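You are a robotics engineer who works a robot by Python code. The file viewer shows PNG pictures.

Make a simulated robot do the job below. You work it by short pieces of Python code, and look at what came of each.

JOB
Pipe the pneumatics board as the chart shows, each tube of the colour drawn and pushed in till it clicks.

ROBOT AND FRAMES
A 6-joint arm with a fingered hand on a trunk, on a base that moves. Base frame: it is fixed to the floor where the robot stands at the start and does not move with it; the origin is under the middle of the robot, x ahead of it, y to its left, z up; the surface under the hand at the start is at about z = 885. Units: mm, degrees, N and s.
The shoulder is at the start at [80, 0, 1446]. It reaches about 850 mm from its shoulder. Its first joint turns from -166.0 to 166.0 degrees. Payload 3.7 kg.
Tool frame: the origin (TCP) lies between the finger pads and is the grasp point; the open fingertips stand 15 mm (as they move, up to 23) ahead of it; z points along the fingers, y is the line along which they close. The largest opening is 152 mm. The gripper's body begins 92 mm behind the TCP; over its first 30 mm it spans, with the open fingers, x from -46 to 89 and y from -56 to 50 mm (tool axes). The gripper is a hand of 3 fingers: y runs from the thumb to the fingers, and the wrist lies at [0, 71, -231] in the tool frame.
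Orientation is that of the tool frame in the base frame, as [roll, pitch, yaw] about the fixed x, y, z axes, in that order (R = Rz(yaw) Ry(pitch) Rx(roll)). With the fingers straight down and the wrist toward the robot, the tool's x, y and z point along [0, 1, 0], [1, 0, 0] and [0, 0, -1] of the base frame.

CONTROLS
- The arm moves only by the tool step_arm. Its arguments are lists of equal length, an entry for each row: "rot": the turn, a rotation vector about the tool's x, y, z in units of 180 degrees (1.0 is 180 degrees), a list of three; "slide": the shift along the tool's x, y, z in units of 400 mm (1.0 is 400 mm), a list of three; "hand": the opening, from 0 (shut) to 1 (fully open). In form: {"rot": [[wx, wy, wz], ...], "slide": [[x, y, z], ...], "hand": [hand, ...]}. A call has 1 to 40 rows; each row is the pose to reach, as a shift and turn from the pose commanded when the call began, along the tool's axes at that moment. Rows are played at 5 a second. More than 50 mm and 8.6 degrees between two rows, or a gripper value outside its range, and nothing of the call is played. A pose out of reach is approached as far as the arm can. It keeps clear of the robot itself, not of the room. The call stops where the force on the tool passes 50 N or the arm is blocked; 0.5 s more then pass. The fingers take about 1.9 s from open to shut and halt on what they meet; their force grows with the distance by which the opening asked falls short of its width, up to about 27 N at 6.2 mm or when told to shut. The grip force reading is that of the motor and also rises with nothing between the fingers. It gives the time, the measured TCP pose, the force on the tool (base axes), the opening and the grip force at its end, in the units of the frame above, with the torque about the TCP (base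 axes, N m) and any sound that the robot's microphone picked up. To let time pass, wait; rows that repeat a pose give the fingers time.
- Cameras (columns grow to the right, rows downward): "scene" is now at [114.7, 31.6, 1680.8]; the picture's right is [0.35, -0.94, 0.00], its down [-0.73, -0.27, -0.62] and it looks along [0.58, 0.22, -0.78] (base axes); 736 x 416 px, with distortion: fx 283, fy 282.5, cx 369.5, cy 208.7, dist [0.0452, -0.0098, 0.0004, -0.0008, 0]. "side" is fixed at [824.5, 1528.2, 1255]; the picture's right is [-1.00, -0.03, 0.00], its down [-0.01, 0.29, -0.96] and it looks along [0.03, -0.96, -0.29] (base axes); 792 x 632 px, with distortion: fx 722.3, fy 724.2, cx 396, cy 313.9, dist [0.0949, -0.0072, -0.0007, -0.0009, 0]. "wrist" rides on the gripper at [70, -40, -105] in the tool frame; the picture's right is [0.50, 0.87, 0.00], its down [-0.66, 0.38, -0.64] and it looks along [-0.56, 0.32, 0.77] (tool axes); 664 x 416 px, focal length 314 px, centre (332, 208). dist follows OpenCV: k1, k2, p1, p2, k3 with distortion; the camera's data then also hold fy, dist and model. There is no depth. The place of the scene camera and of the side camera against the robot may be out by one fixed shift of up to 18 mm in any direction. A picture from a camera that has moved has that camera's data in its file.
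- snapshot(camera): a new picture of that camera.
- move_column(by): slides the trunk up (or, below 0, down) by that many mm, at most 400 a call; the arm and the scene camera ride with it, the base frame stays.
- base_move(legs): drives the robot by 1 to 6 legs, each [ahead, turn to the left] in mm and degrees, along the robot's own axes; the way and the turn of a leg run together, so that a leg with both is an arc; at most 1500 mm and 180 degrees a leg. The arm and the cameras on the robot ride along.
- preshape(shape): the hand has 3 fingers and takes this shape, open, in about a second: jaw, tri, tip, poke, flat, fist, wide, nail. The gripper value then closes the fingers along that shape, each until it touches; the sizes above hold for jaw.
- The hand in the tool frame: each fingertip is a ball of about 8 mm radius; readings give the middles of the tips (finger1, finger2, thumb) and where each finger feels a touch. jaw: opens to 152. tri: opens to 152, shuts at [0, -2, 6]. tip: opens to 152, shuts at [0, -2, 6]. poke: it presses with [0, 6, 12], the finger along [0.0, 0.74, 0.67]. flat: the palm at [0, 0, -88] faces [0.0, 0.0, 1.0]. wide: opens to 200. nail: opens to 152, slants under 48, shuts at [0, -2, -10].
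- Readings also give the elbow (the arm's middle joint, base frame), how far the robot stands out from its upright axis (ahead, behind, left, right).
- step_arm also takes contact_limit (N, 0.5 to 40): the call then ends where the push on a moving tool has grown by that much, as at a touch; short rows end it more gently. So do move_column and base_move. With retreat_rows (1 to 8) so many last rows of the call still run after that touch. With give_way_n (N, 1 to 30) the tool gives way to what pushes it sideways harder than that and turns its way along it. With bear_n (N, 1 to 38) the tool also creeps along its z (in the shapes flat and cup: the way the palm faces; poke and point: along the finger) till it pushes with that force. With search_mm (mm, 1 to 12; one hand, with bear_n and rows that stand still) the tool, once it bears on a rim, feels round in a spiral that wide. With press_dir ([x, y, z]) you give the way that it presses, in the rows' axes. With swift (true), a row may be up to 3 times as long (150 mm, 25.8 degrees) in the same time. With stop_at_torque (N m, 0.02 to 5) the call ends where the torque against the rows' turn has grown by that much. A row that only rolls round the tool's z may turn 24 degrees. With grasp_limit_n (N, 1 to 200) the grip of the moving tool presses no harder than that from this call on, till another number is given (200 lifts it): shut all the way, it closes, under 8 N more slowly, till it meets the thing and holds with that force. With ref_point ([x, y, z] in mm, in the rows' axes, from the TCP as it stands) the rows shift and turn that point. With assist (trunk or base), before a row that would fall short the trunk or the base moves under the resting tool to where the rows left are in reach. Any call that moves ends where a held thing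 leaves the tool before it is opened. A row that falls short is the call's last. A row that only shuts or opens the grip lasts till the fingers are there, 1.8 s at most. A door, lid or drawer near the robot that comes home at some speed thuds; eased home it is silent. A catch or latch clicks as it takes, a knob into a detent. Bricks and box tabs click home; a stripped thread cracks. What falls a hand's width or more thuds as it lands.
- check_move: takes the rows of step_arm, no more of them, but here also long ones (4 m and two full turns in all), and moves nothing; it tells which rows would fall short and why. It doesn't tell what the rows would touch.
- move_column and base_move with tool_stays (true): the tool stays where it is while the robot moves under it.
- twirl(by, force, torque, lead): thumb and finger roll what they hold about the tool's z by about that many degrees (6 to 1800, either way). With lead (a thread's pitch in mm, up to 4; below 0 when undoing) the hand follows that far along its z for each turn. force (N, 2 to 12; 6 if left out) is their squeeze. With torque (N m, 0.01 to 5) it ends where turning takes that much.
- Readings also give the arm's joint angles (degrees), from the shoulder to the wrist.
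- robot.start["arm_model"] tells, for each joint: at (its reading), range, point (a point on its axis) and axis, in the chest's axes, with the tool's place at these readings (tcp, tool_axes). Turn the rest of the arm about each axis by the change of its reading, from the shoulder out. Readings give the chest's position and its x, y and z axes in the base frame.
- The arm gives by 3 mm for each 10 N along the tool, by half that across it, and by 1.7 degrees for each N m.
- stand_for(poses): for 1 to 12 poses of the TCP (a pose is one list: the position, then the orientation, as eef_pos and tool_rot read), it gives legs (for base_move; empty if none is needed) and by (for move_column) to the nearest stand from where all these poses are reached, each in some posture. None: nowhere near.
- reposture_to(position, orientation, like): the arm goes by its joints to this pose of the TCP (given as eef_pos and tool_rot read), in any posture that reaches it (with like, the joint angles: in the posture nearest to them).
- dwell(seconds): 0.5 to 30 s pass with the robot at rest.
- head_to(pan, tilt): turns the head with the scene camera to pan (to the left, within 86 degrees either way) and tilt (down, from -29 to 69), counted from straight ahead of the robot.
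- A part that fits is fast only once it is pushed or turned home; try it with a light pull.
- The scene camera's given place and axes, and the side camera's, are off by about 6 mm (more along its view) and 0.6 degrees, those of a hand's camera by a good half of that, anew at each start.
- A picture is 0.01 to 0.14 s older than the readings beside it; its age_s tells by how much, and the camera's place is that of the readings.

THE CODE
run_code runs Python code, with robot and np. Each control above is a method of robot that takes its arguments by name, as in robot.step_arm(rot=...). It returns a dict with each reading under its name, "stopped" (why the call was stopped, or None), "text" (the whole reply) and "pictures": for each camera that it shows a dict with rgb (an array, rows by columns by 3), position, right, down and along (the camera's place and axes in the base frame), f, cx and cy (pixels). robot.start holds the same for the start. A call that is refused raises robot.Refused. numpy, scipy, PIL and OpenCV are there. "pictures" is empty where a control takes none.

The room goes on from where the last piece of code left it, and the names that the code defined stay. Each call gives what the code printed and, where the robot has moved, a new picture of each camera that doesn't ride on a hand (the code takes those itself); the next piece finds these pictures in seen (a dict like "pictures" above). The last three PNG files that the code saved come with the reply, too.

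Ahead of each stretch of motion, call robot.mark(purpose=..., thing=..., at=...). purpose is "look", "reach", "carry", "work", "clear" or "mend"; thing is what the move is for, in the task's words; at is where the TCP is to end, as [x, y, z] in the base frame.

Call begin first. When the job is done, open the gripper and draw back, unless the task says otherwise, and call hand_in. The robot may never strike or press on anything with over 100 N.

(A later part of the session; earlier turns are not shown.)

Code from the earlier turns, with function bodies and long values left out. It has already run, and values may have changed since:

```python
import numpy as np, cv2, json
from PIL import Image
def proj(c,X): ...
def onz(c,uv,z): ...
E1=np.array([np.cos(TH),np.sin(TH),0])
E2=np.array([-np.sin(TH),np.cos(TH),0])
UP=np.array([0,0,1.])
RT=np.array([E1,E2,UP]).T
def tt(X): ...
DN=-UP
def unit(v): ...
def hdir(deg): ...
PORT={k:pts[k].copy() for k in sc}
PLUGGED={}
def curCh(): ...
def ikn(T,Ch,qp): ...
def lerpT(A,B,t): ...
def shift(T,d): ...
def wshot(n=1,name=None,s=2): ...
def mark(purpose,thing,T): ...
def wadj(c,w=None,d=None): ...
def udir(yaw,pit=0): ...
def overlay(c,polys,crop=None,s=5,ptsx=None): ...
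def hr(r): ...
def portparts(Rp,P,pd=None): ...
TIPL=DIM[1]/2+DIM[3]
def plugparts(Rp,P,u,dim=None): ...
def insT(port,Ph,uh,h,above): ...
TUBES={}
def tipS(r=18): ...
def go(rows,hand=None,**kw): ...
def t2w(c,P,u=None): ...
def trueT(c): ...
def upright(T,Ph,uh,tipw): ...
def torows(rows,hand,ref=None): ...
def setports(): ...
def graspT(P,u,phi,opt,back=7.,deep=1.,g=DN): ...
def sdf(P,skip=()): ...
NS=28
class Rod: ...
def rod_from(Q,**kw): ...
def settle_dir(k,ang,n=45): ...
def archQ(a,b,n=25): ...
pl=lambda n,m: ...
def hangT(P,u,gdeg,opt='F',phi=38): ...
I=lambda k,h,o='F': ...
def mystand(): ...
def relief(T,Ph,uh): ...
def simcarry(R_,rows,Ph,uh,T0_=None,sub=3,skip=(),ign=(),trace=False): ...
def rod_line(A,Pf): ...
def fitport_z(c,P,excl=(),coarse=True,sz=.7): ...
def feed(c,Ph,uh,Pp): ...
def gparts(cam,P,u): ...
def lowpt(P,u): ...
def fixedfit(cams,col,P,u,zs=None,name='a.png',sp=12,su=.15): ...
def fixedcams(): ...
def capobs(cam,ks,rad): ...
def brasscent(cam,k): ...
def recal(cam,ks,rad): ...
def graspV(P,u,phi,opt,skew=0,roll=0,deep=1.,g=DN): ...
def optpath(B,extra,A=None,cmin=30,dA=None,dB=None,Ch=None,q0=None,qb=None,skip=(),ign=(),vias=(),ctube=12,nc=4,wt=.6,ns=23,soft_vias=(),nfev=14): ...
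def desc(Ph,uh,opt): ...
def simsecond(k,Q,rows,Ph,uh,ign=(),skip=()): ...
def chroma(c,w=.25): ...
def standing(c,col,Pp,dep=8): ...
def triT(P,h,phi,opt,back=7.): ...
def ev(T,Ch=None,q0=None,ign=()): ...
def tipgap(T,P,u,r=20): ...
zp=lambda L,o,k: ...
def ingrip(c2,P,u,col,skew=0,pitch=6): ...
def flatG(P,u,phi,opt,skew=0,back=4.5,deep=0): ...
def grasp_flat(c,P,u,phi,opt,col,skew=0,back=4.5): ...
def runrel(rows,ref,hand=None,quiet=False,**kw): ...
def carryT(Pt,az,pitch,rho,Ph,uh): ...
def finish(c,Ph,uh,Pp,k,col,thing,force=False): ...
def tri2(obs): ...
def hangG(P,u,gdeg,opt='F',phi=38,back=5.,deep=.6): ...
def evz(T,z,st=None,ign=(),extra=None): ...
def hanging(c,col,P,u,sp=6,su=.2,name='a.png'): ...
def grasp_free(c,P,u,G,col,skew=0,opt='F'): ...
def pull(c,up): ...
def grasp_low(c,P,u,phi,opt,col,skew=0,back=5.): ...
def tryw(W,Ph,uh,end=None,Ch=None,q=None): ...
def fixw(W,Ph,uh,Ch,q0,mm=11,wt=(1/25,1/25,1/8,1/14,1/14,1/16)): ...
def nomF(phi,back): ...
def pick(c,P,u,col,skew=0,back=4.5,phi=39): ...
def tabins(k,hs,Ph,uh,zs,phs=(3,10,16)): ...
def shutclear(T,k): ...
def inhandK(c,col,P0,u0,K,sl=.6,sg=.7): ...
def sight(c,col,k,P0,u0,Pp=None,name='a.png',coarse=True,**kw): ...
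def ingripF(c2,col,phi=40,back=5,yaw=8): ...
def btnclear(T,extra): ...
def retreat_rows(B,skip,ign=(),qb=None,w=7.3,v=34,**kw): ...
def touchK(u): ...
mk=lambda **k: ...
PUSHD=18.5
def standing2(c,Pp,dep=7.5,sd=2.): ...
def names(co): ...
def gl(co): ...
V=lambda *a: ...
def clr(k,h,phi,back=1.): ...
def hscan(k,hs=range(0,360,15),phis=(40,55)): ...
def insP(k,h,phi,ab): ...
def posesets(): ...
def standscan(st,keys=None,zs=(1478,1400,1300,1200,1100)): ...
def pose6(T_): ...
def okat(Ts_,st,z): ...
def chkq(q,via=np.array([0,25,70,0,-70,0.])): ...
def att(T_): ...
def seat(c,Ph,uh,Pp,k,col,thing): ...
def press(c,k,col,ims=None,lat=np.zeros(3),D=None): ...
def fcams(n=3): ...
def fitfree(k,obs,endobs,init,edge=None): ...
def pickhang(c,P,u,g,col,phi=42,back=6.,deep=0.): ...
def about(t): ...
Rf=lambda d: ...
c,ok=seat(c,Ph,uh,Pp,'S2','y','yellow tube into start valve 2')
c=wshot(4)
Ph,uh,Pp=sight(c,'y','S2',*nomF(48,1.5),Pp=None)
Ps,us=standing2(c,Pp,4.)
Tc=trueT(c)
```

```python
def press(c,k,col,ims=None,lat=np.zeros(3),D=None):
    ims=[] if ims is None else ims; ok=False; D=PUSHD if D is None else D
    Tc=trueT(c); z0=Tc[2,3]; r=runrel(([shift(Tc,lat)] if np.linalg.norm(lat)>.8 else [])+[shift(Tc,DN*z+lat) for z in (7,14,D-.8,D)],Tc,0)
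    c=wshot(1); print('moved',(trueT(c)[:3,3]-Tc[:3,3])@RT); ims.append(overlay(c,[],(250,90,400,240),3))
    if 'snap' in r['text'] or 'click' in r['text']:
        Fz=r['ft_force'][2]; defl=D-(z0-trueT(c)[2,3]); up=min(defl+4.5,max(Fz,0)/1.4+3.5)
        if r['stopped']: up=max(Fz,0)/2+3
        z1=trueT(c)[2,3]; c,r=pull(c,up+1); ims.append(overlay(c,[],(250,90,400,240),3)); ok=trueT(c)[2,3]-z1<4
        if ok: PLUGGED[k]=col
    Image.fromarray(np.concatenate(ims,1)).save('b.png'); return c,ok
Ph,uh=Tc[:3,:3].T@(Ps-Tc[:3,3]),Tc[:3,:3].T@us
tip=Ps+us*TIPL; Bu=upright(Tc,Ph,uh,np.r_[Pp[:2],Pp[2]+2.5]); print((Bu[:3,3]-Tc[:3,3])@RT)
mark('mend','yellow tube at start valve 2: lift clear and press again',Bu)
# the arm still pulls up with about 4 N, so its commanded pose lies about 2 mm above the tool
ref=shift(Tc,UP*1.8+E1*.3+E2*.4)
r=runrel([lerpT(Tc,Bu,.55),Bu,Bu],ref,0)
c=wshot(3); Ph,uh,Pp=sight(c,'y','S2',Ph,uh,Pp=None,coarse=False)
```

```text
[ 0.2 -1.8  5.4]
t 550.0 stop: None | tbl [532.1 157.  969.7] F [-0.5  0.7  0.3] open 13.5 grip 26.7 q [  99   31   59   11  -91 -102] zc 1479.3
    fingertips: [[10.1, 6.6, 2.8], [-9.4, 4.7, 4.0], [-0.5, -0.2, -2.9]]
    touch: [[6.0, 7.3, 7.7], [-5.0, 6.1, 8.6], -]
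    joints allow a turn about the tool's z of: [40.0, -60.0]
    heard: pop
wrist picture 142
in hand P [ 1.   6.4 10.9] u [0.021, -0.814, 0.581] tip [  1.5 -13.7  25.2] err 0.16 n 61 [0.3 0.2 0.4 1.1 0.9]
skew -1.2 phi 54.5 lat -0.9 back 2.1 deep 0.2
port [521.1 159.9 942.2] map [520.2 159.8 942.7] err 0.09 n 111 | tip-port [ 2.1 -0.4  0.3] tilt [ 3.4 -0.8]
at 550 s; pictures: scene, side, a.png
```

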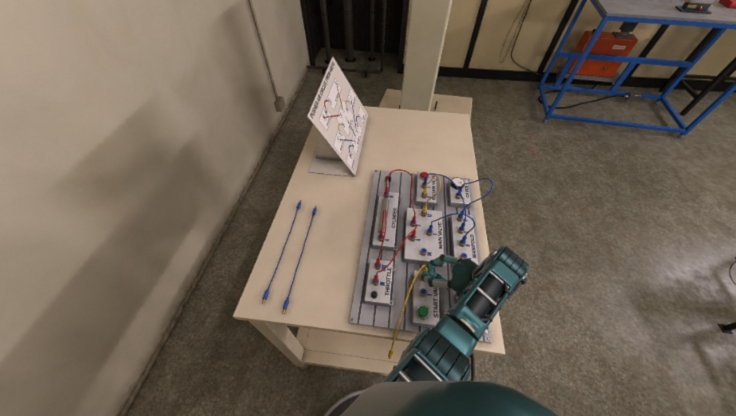

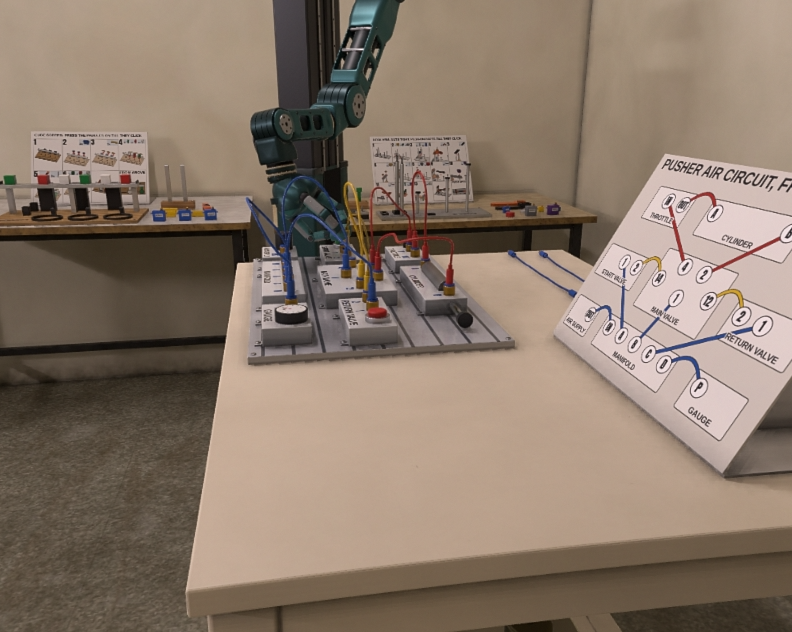

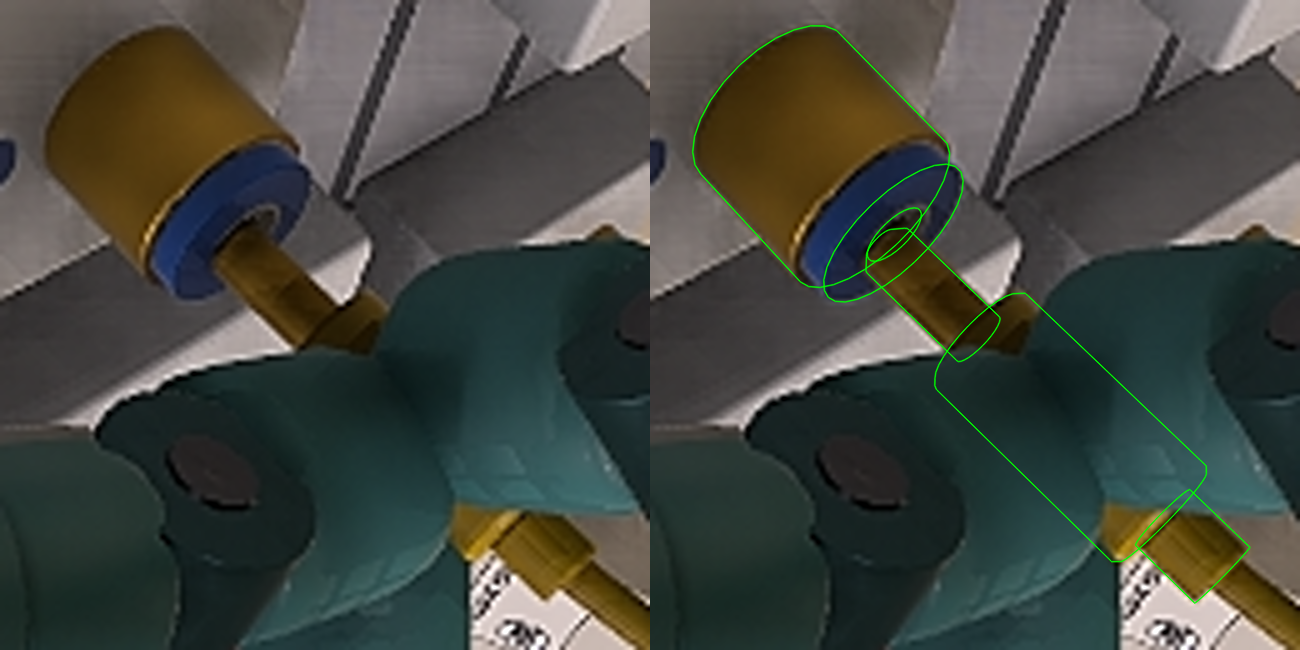

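```python
print(shutclear(insT(PORT['S2'],Ph,uh,158,-17),'S2'))
mark('work','yellow tube into start valve 2',Pp+UP*18)
Tc=trueT(c); tip,uw=t2w(c,Ph+uh*TIPL,uh); uhm=unit(uh+.4*(Tc[:3,:3].T@DN-uh))
Bu=upright(Tc,Ph+(uh-uhm)*TIPL,uhm,np.r_[Pp[:2],Pp[2]])
rows=[lerpT(Tc,shift(Bu,UP*1.6),.7),shift(Bu,UP*1.2)]+[shift(Bu,DN*z) for z in (1,4,7,9.5,12,14)]
r=runrel(rows,Tc,0,contact_limit=5.5)
c=wshot(3); dep=Bu[2,3]-trueT(c)[2,3]; print('dep',dep)
def portfit(c,k,ex=[]): 
    Pq,e,n=fitport_z(c,PORT[k],ex,coarse=True); print('port',tt(Pq),'err %.2f n %d'%(e,n)); return Pq
def look_in(c,k,dep):
    Pq=portfit(c,k); Ps,us=standing2(c,Pq,dep)
    Image.fromarray(np.concatenate([overlay(c,[],(255,80,405,240),4),overlay(c,plugparts(wadj(c),Ps,us)+portparts(wadj(c),Pq)[1:4],(255,80,405,240),4)],1)).save('b.png')
    Tc=trueT(c); desc(Tc[:3,:3].T@(Ps-Tc[:3,3]),Tc[:3,:3].T@us,'F'); print('pinch - port',(t2w(c,np.array([.2,7.6,9.4]))-Pq)@RT); return Pq,Ps,us
Pq,Ps,us=look_in(c,'S2',max(dep+1,1))
```

```text
shut c0(39) thumb [14.0, 8.0, 8.0, 16.0] t102
t 551.9 stop: stopped in row 7: the force on the tool changed by as much as was asked; the commanded pose now lies on the row's line, as far along as the tool got | tbl [531.9 156.6 963.3] F [ 1.  -1.  -2.8] open 13.5 grip 27.4 q [ 100   32   55   13  -89 -104] zc 1479.2
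    fingertips: [[10.1, 6.6, 2.8], [-9.4, 4.7, 4.0], [-0.5, -0.2, -2.9]]
    touch: [[4.7, 7.2, 8.0], [-5.2, 6.3, 7.7], -]
    joints allow a turn about the tool's z of: [30.0, -60.0]
    stopped in row 7: the force on the tool changed by as much as was asked; the commanded pose now lies on the row's line, as far along as the tool got
wrist picture 143
dep 5.079022359476653
port [520.5 159.7 942.5] err 0.12 n 115
standing plug [519.2 160.6 961.3] tilt [ 3.8 -2.7] depth 5.8 err 0.20 n 48
skew -2.3 phi 57.5 lat -0.3 back 2.5 deep -0.5
pinch - port [-0.2  0.7 21.1]
at 552 s; pictures: scene, side, b.png
```

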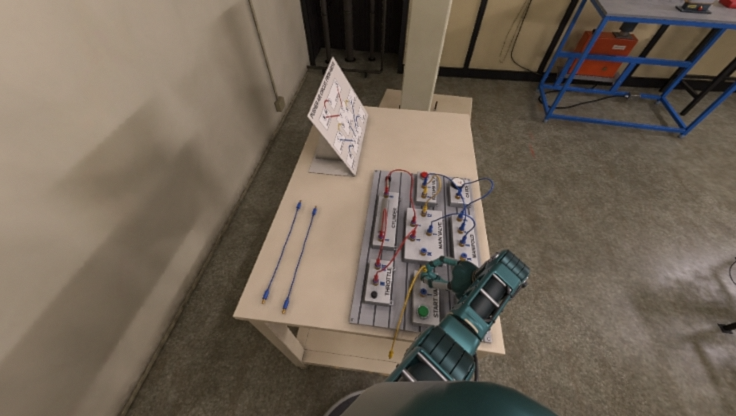

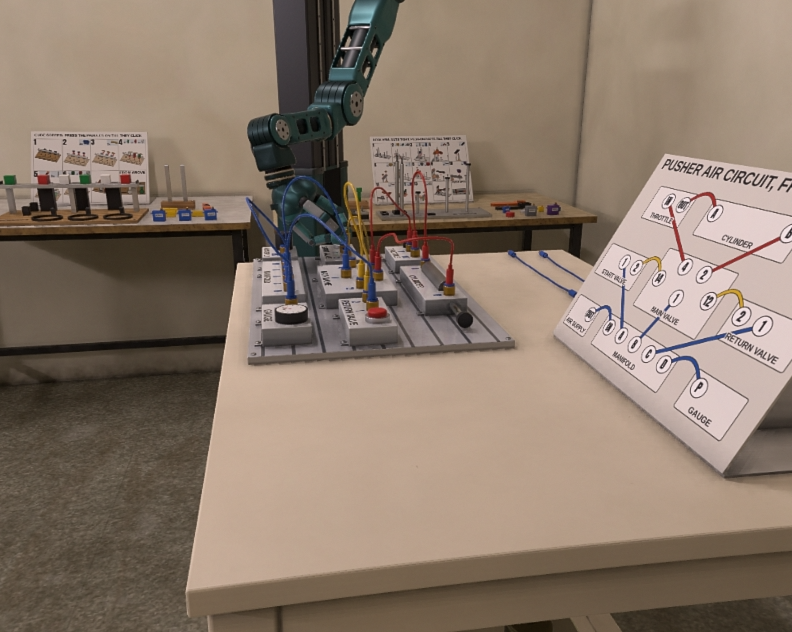

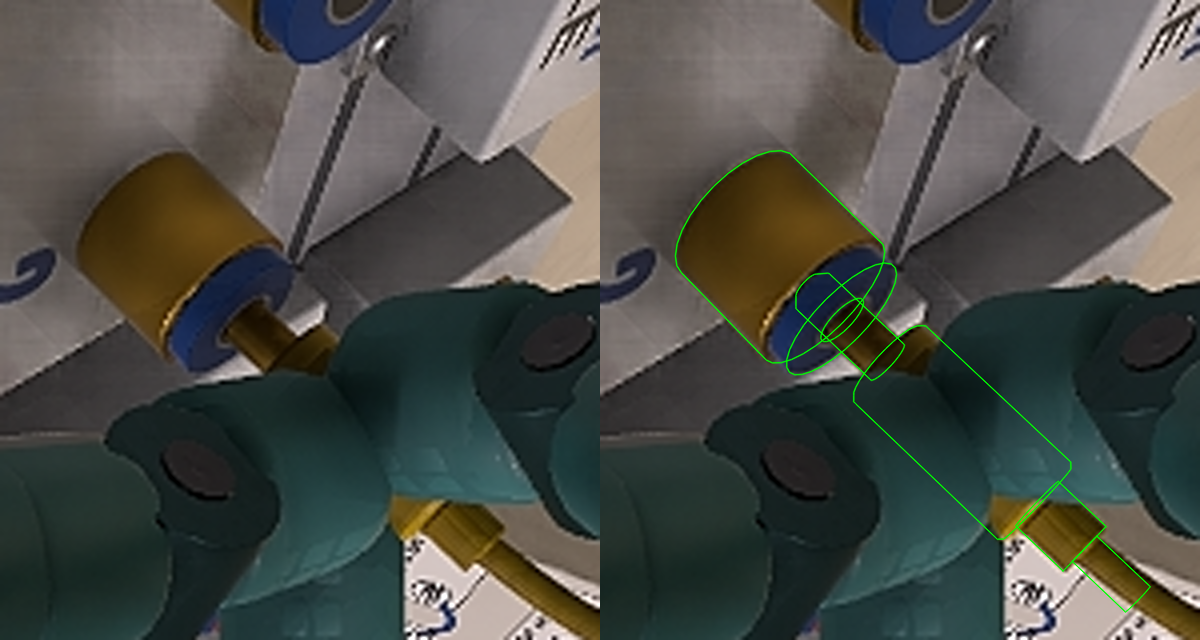

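```python
Tc=trueT(c); Pn=np.r_[Pq[:2]*.6+Ps[:2]*.4,Ps[2]]; G=graspT(Pn,DN,42,'F',back=6.,deep=.5,g=hdir(158)+DN*.01); print(ev(G),shutclear(shift(G,DN*13),'S2'),(G[:3,3]-Tc[:3,3])@RT)
ref=shift(Tc,UP*1.2)
mark('mend','yellow tube at start valve 2: pinch higher',G)
r=runrel([Tc,lerpT(Tc,G,.2),lerpT(Tc,G,.65),G,G],ref,[hr(16),hr(18),hr(18),hr(17),hr(16)])
c=wshot(3); Pq,Ps,us=look_in(c,'S2',5.8)
```

```text
('m21 c35 t87', [95, 32, 61, 2, -93, -101]) shut c18(46) thumb [22.0, 18.0, 22.0, 30.0] t93 [0.1 0.3 6. ]
t 553.6 stop: None | tbl [529.4 157.  969.1] F [ 0.3 -0.9  0.7] open 16.0 grip 0.1 q [  95   32   61    2  -94 -101] zc 1479.3
    fingertips: [[14.8, 9.4, 6.1], [-14.1, 7.8, 5.9], [0.0, -16.8, 5.7]]
    touch: [[6.4, 11.0, 7.1], -, -]
    joints allow a turn about the tool's z of: [40.0, -70.0]
wrist picture 144
port [520.5 158.4 942.2] err 0.23 n 79
standing plug [518.3 158.9 960.8] tilt [ 5.2 -1.8] depth 5.9 err 0.14 n 67
skew 0.5 phi 47.9 lat -0.8 back 5.5 deep -0.9
pinch - port [-1.   0.6 24.2]
at 554 s; pictures: scene, side, b.png
```

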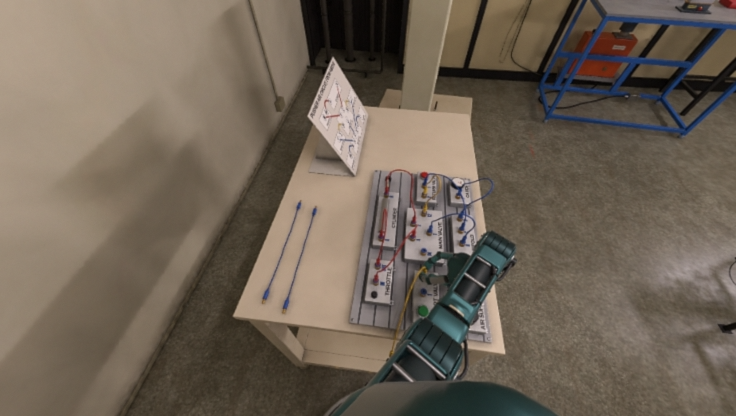

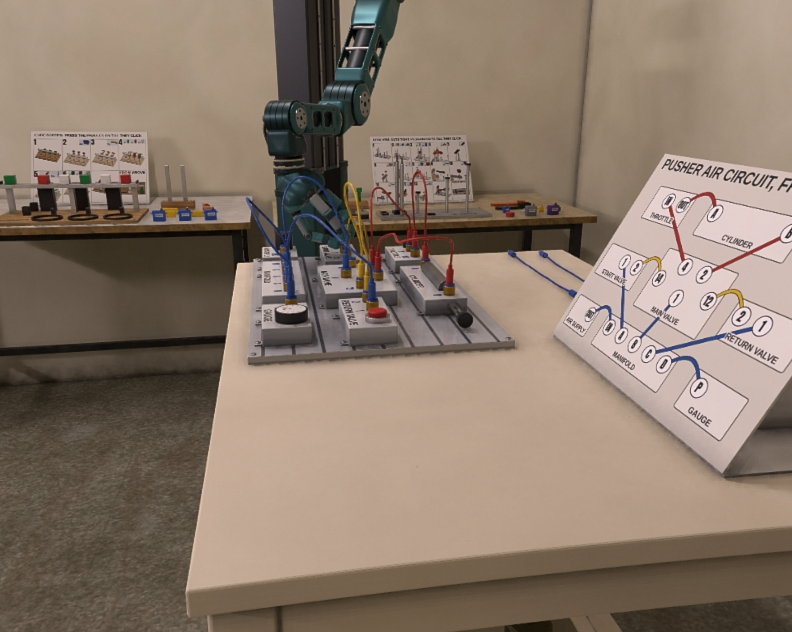

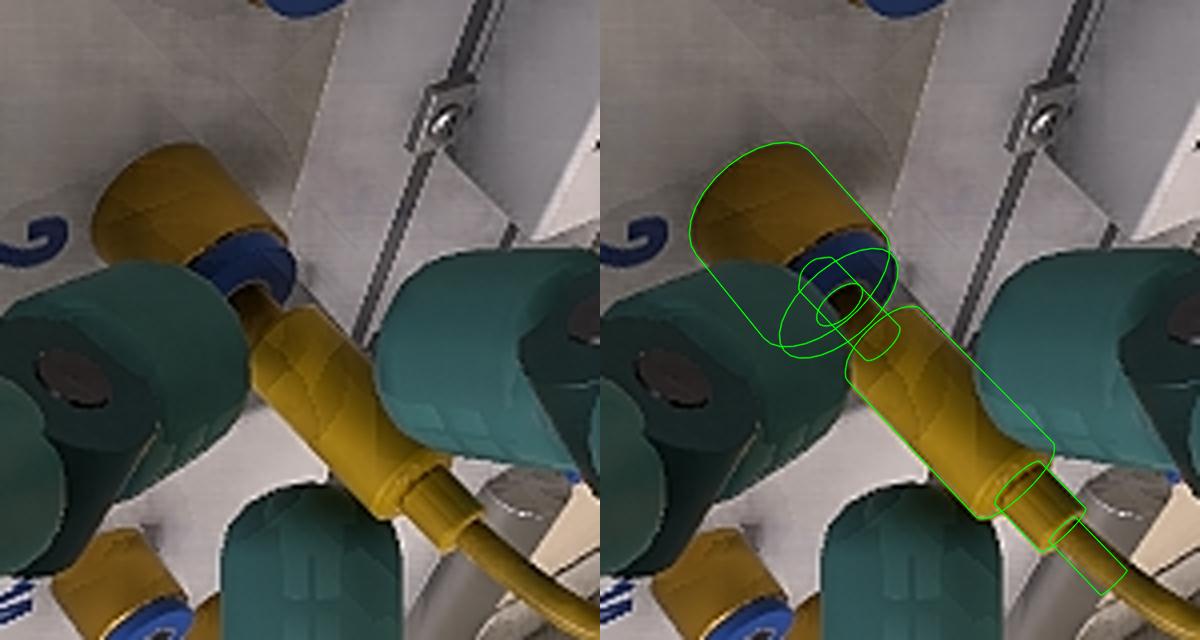

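```python
Tc=trueT(c); f_=hdir(158)*1.0+UP*.5
r=runrel([shift(Tc,f_),shift(Tc,f_)],Tc,[hr(14),0])
c=wshot(3); Pq,Ps,us=look_in(c,'S2',5.9)
```

```text
t 554.5 stop: None | tbl [529.4 156.5 968.8] F [0.7 0.4 0.5] open 12.9 grip 26.5 q [  95   32   61    2  -94 -101] zc 1479.2
    fingertips: [[10.0, 5.6, 4.2], [-10.1, 5.9, 4.3], [-1.1, 0.5, -2.1]]
    touch: [[5.2, 6.4, 7.5], [-3.9, 7.1, 5.3], -]
    joints allow a turn about the tool's z of: [40.0, -70.0]
wrist picture 145
port [520.2 160.3 942.7] err 0.14 n 125
standing plug [519.1 159.9 962.2] tilt [2.9 1.1] depth 5.1 err 0.13 n 36
skew 2.3 phi 44.7 lat -0.6 back 5.5 deep 1.1
pinch - port [-1.5 -0.1 25. ]
at 555 s; pictures: scene, side, b.png
```

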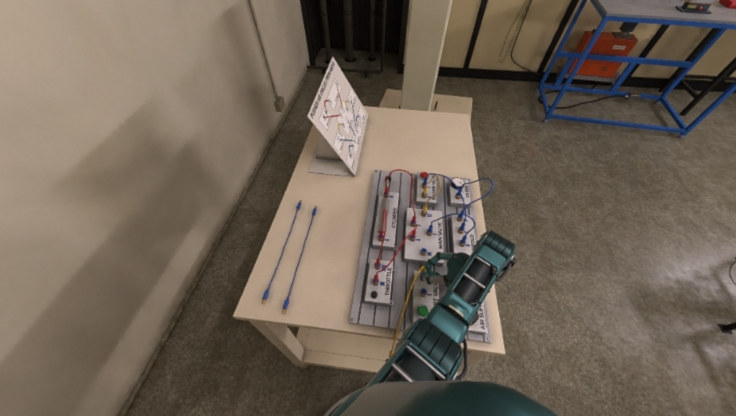

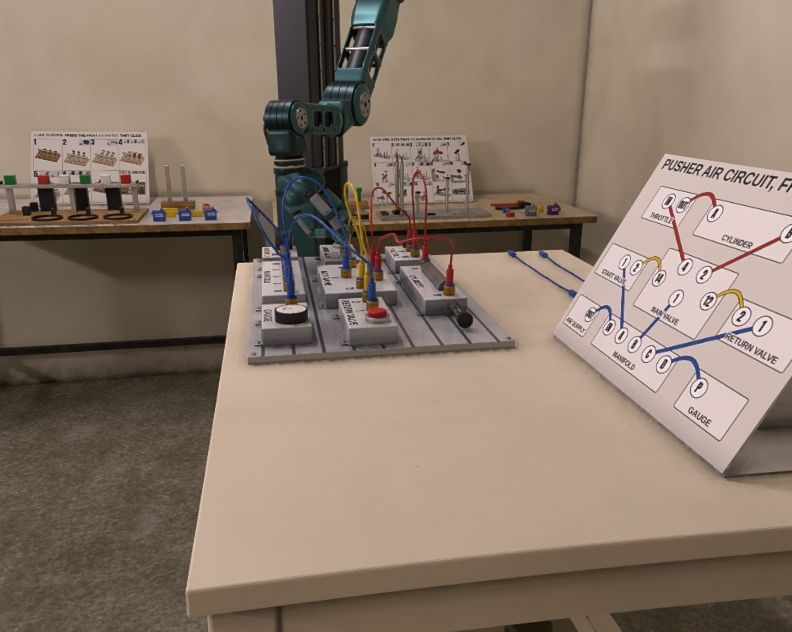

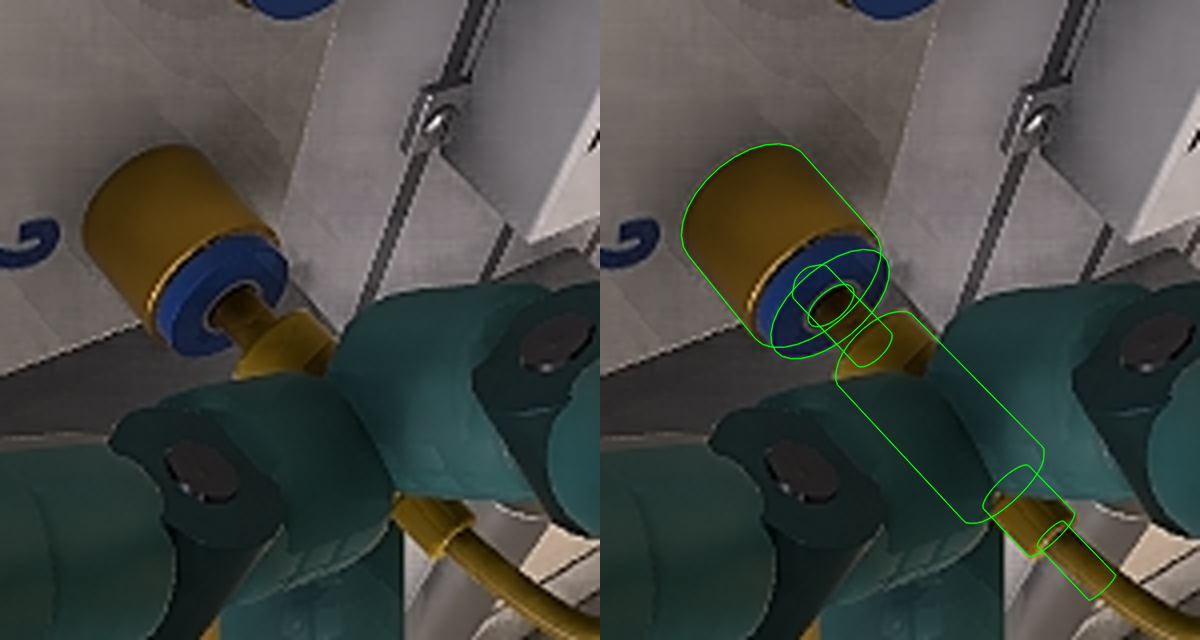

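```python
mark('work','yellow tube into start valve 2',Pq+UP*18)
c,ok=press(c,'S2','y',lat=E1*.6+E2*.3,D=20); print(ok)
```

```text
t 555.5 stop: None | tbl [531.7 156.4 957.6] F [-0.3 -2.  19.5] open 12.8 grip 27.5 q [  96   33   56    3  -90 -102] zc 1478.7
    fingertips: [[10.0, 5.6, 4.2], [-10.1, 5.9, 4.3], [-1.1, 0.5, -2.1]]
    touch: [[5.7, 7.7, 9.5], [-4.3, 6.8, 7.6], -]
    joints allow a turn about the tool's z of: [30.0, -70.0]
    heard: snap
wrist picture 146
moved [  3.1   0.4 -11.4]
t 556.4 stop: None | tbl [531.6 155.3 958.9] F [ 0.3 -3.1 -1. ] open 12.4 grip 27.6 q [  95   32   59    2  -92 -101] zc 1477.5
    fingertips: [[10.0, 5.6, 4.2], [-10.1, 5.9, 4.3], [-1.1, 0.5, -2.1]]
    touch: [[4.8, 6.6, 9.4], [-5.3, 7.0, 8.6], -]
    joints allow a turn about the tool's z of: [40.0, -70.0]
wrist picture 147
moved [-2.2 -0.8  1.4]
True
at 556 s; pictures: scene, side, b.png
```

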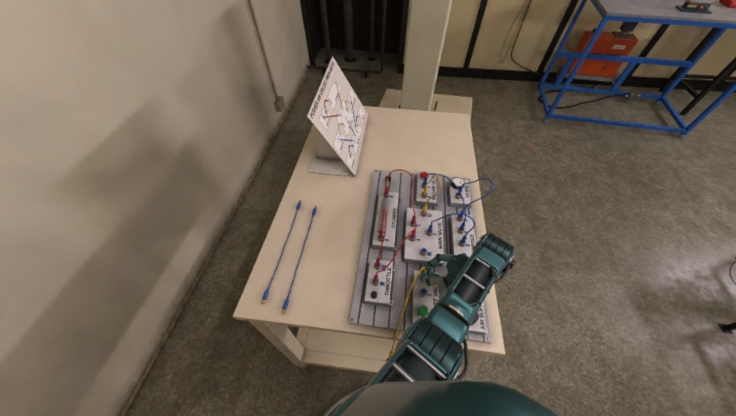

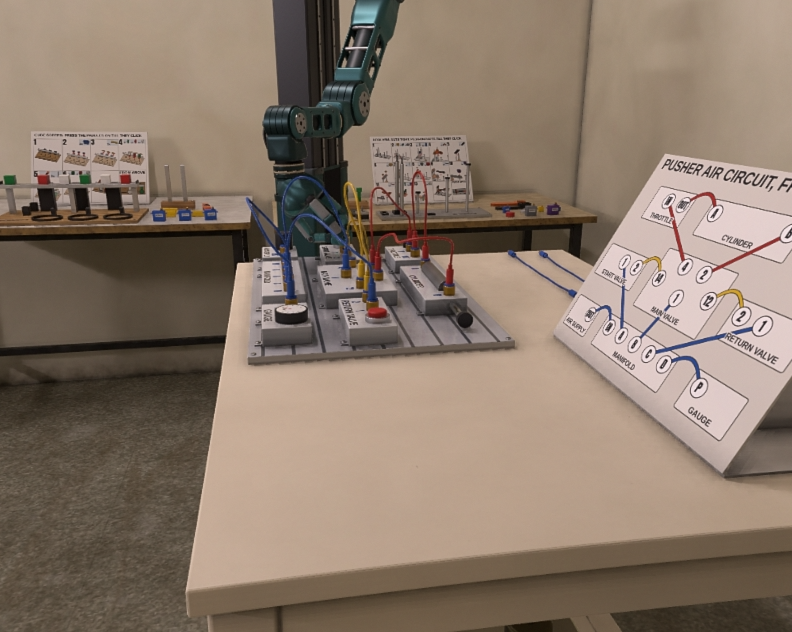

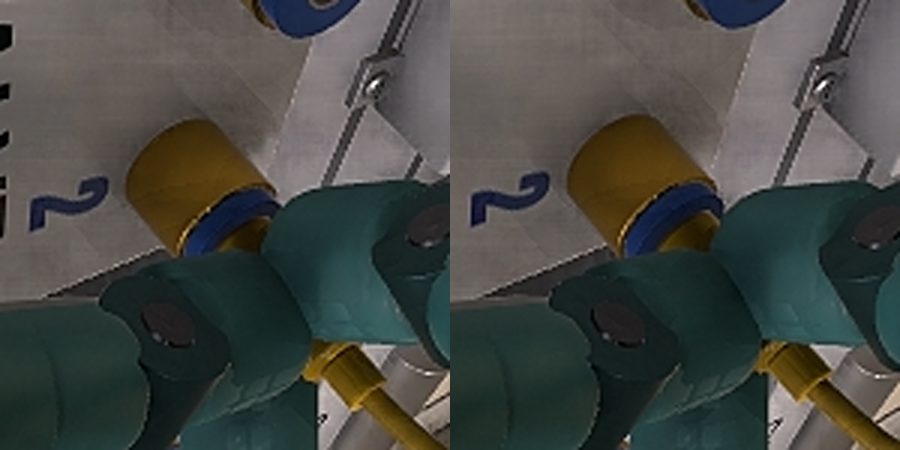

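```python
Tc=trueT(c); r=runrel([shift(Tc,UP*1.6),shift(Tc,UP*3.)],Tc,0); c=wshot(2); print('moved',(trueT(c)[:3,3]-Tc[:3,3])@RT)
Pq,Ps,us=look_in(c,'S2',12.5)
cams=fcams(4); Image.fromarray(overlay(cams[0],[],(365,245,455,375),7)).save('a.png')
```

```text
t 557.3 stop: None | tbl [530.2 157.4 961.9] F [ 2.5 -3.4 -5.2] open 12.3 grip 27.0 q [  95   32   60    2  -92 -101] zc 1477.8
    fingertips: [[10.0, 5.6, 4.2], [-10.1, 5.9, 4.3], [-1.1, 0.5, -2.1]]
    touch: [[5.3, 7.0, 8.7], [-5.6, 7.1, 8.4], -]
    joints allow a turn about the tool's z of: [40.0, -70.0]
wrist picture 148
moved [0.5 0.5 1. ]
port [520.9 159.4 941.9] err 0.15 n 112
standing plug [520.2 159.6 955.3] tilt [ 2.3 -1. ] depth 11.3 err 0.14 n 23
skew 0.3 phi 44.5 lat -0.8 back 3.5 deep 1.0
pinch - port [-0.8  0.9 16.8]
at 557 s; pictures: scene, side, b.png, a.png
```

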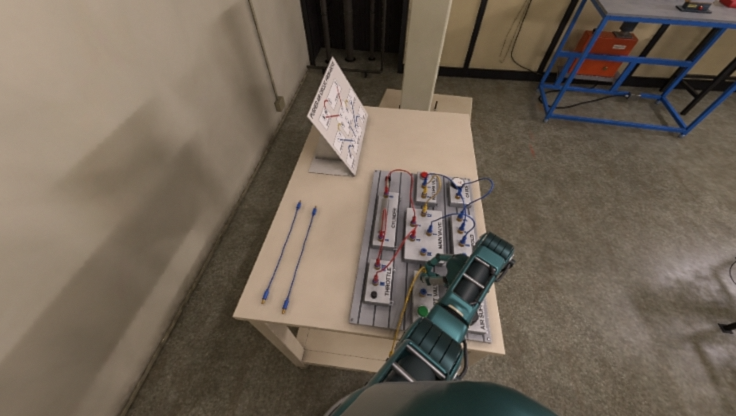

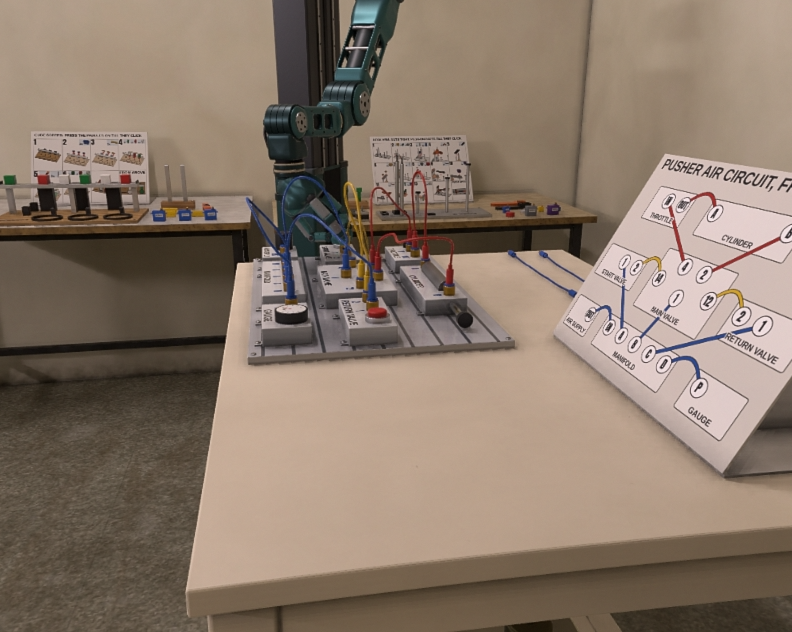

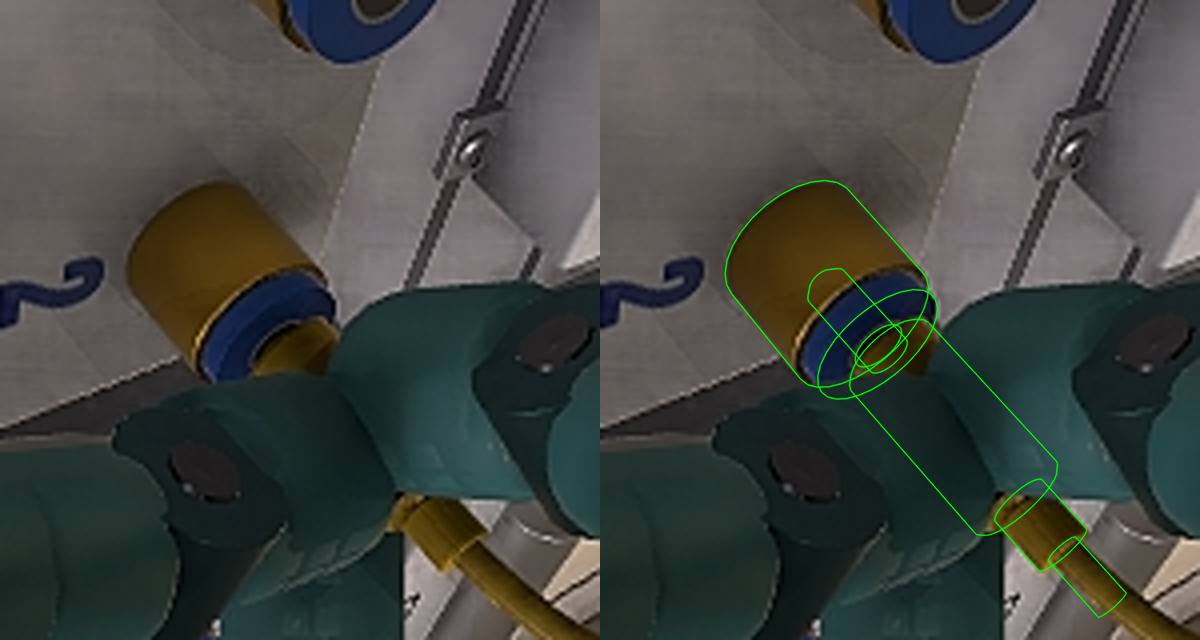

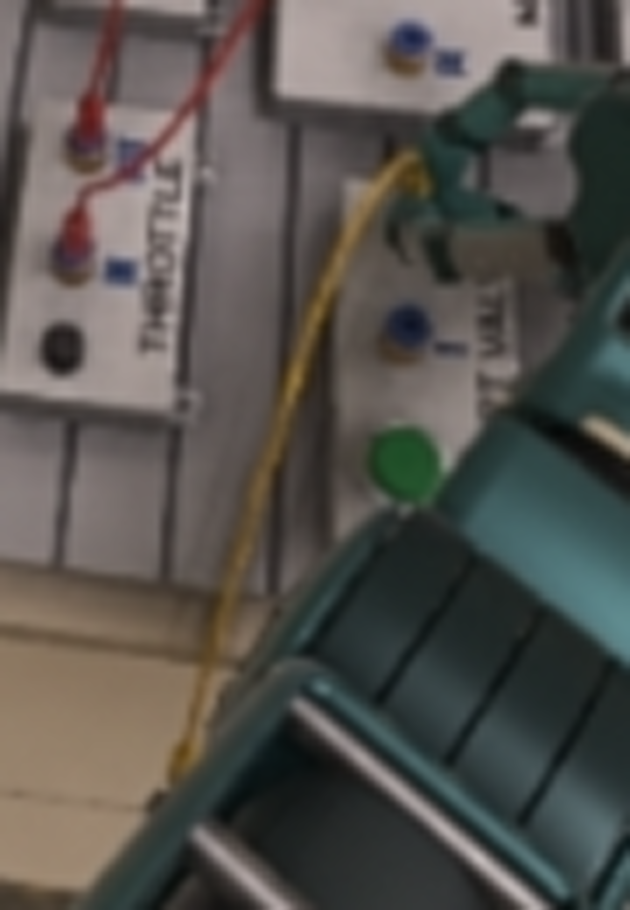

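```python
Rr=settle_dir('S2',250); print([tt(x).round().astype(int).tolist() for x in Rr.X[::3]],tt(Rr.X[NS+2]))
o1=zp([(400,165),(365,205),(330,285),(295,380),(262,480),(230,590),(208,680),(195,725)],(365,245),7); e_=zp([(183,760)],(365,245),7)
Qy,Pe,ue=fitfree('S2',[(cams[0],o1)],[(cams[0],e_[0])],Rr.X[:NS+1])
print([tt(onz(cams[0],e_,z)[0]).round().tolist() for z in (785,800,815)])
```

```text
[[520, 160, 974], [515, 145, 999], [505, 115, 1002], [495, 88, 990], [486, 63, 971], [479, 42, 948], [472, 23, 924], [466, 7, 897], [462, -5, 867], [459, -14, 836], [456, -24, 796]] [455.5 -23.8 796.3]
tube [[520, 160, 974], [509, 151, 1000], [494, 128, 1008], [484, 100, 997], [476, 79, 977], [470, 57, 955], [465, 37, 933], [461, 19, 909], [458, 4, 882], [456, -9, 855]] len 299 cost 5 plug [450.9 -25.6 816.2] yaw -107 pitch 66
[[452.0, -19.0, 785.0], [452.0, -22.0, 800.0], [451.0, -25.0, 815.0]]
at 557 s; pictures: none, as the robot has not moved
```

```python
Pe=V(451.5,-23,803); ue=udir(253,74); TUBES['y']=np.r_[Qy[:24],Rr.X[14:NS+3]-E1*4]
for g in (75,90,105,120):
    G=hangG(Pe,ue,g,phi=41,back=6.); print(g,ev(G,ign=('y',)),ev(shift(G,-hdir(g)*28),ign=('y',)))
P0_,u0_=nomF(41,5.5)
tabins('M14',(120,130,140,150),P0_,u0_,(1477,),phs=(-6,0,7))
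g=95; G=hangG(Pe,ue,g,phi=42,back=6.); B=shift(G,-hdir(g)*22); qb=ikn(B,curCh(),np.array([85,-20,95,0,-84,-20.])); print(qb)
rows=retreat_rows(B,('S2',),qb=qb,dB=hdir(g)+DN*.8-E1*.3,soft_vias=[(.3,V(560,70,1000)),(.62,V(510,-60,920))])
print(len(rows),min(btnclear(T_,tipS(20)) for T_ in rows)); print(robot.check_move(**torows(rows[:40],hr(20)))['text'])
```

```text
75 ('m20 c5 t156', [81, -10, 89, 0, -94, -4]) ('m21 c32 t181', [82, -14, 93, -1, -94, -4])
90 ('m20 c17 t167', [88, -9, 88, -2, -94, -26]) ('m21 c45 t193', [92, -13, 91, -3, -93, -30])
105 ('m21 c5 t173', [94, -5, 84, -3, -93, -47]) ('m22 c32 t200', [99, -9, 87, -5, -93, -52])
120 ('m23 c-5 t175', [97, -1, 78, -4, -92, -66]) ('m23 c17 t203', [103, -3, 80, -5, -92, -71])
M14 120 ['c21(10) t9', 'c17(10) t8', 'c11(10) t11'] [(1477, 14)]
M14 130 ['c20(10) t27', 'c15(10) t29', 'c9(10) t23'] [(1477, 18)]
M14 140 ['c18(10) t33', 'c14(10) t28', 'c8(10) t23'] [(1477, 19)]
M14 150 ['c18(10) t27', 'c14(10) t28', 'c8(10) t24'] [(1477, -99)]
[ 94.1 -11.2  89.7  -2.9 -92.4 -37.2]
rows 15 min margin 7@7 min clear 26@0 max dq 13 max step [33.8  7. ] end q [ 94 -11  90  -3 -92 -37]
 path [[531, 157, 963], [539, 154, 973], [558, 136, 1002], [555, 79, 1006], [544, 16, 983], [523, -34, 943], [496, -67, 891], [467, -72, 837], [456, -54, 814]]
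 clear [12, 17, 21, 38, 41, 39, 39, 39, 39, 39, 42, 40, 43, 51, 50, 40, 37]
 tubes [6, 5, 7, 16, 29, 40, 48, 56, 53, 56, 57, 55, 52, 48, 37, 22, 19]
17 38.713765944507244
every row is in reach
fingertips at the last pose, as now bent (base frame): [[933.0, -95.0, 816.0], [952.0, -89.0, 814.0], [945.0, -99.0, 818.0]]
at 557 s; pictures: scene, side
```

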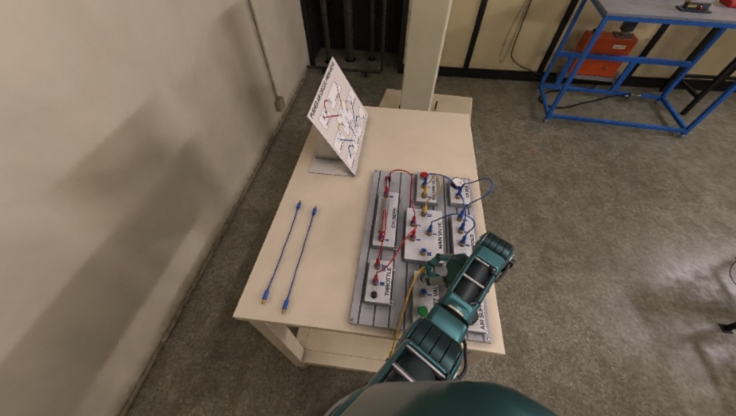

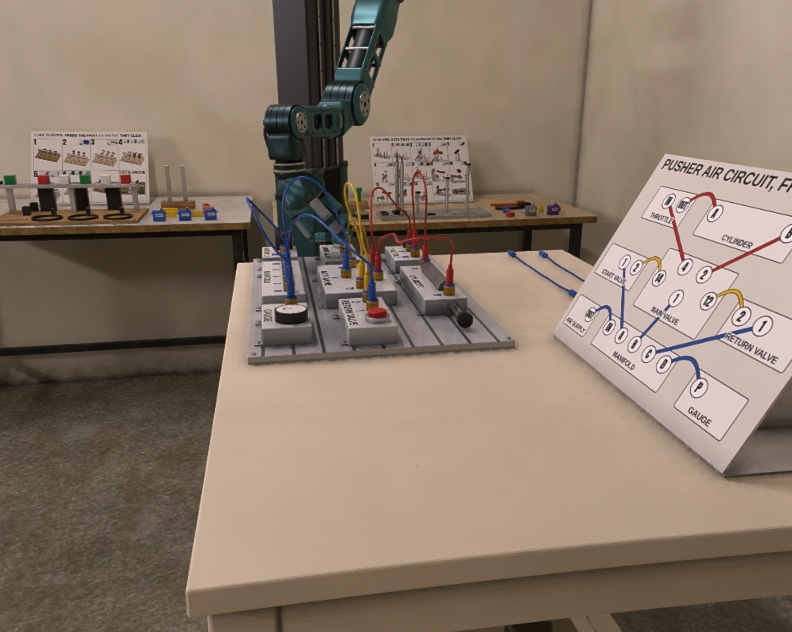

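```python
g=90; G=hangG(Pe,ue,g,phi=43,back=6.); B=shift(G,-hdir(g)*19); qb=ikn(B,curCh(),np.array([90,-12,90,-2,-93,-30.]))
rows=retreat_rows(B,('S2',),qb=qb,dB=hdir(g)+DN*.6-E1*.2,soft_vias=[(.3,V(560,70,1000)),(.62,V(510,-60,920))])
mark('reach','free end of the yellow tube',B)
r=go(rows,[hr(16),hr(18)]+[hr(21)]*(len(rows)-2)); c=wshot(3,'b.png'); P,u=hanging(c,'y',Pe,ue,sp=8)
cams=fcams(4); Image.fromarray(overlay(cams[0],[],(365,325,425,385),10,ptsx=np.r_[proj(cams[0],[P]),proj(cams[0],[t2w(c,x) for x in c['tips']])])).save('c.png')
```

```text
rows 15 min margin 7@7 min clear 26@0 max dq 13 max step [37.   7.9] end q [ 92 -12  91  -2 -91 -30]
 path [[531, 157, 963], [539, 154, 973], [559, 139, 1002], [557, 82, 1007], [544, 19, 984], [522, -31, 945], [493, -64, 894], [461, -70, 834], [453, -52, 814]]
 clear [12, 17, 21, 38, 40, 38, 39, 39, 39, 38, 41, 40, 41, 51, 51, 41, 38]
 tubes [6, 5, 7, 15, 27, 40, 47, 55, 51, 53, 53, 51, 48, 45, 34, 20, 17]
t 561.2 stop: None | tbl [454.  -50.  815.2] F [ 0.2  0.5 -1.2] open 26.4 grip 0.1 q [ 92 -12  91  -2 -91 -30] zc 1478.7
    fingertips: [[19.0, 10.7, 4.7], [-18.4, 10.8, 6.4], [0.3, -20.8, 6.1]]
    joints allow a turn about the tool's z of: [220.0, -120.0]
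wrist picture 149
plug at [450.5 -27.9 807.2] yaw -103.0 pitch 77.9 err 0.11 n 92 [0.3 0.8 0.5 0.2 1.3]
at 561 s; pictures: scene, side, b.png, a.png, c.png
```

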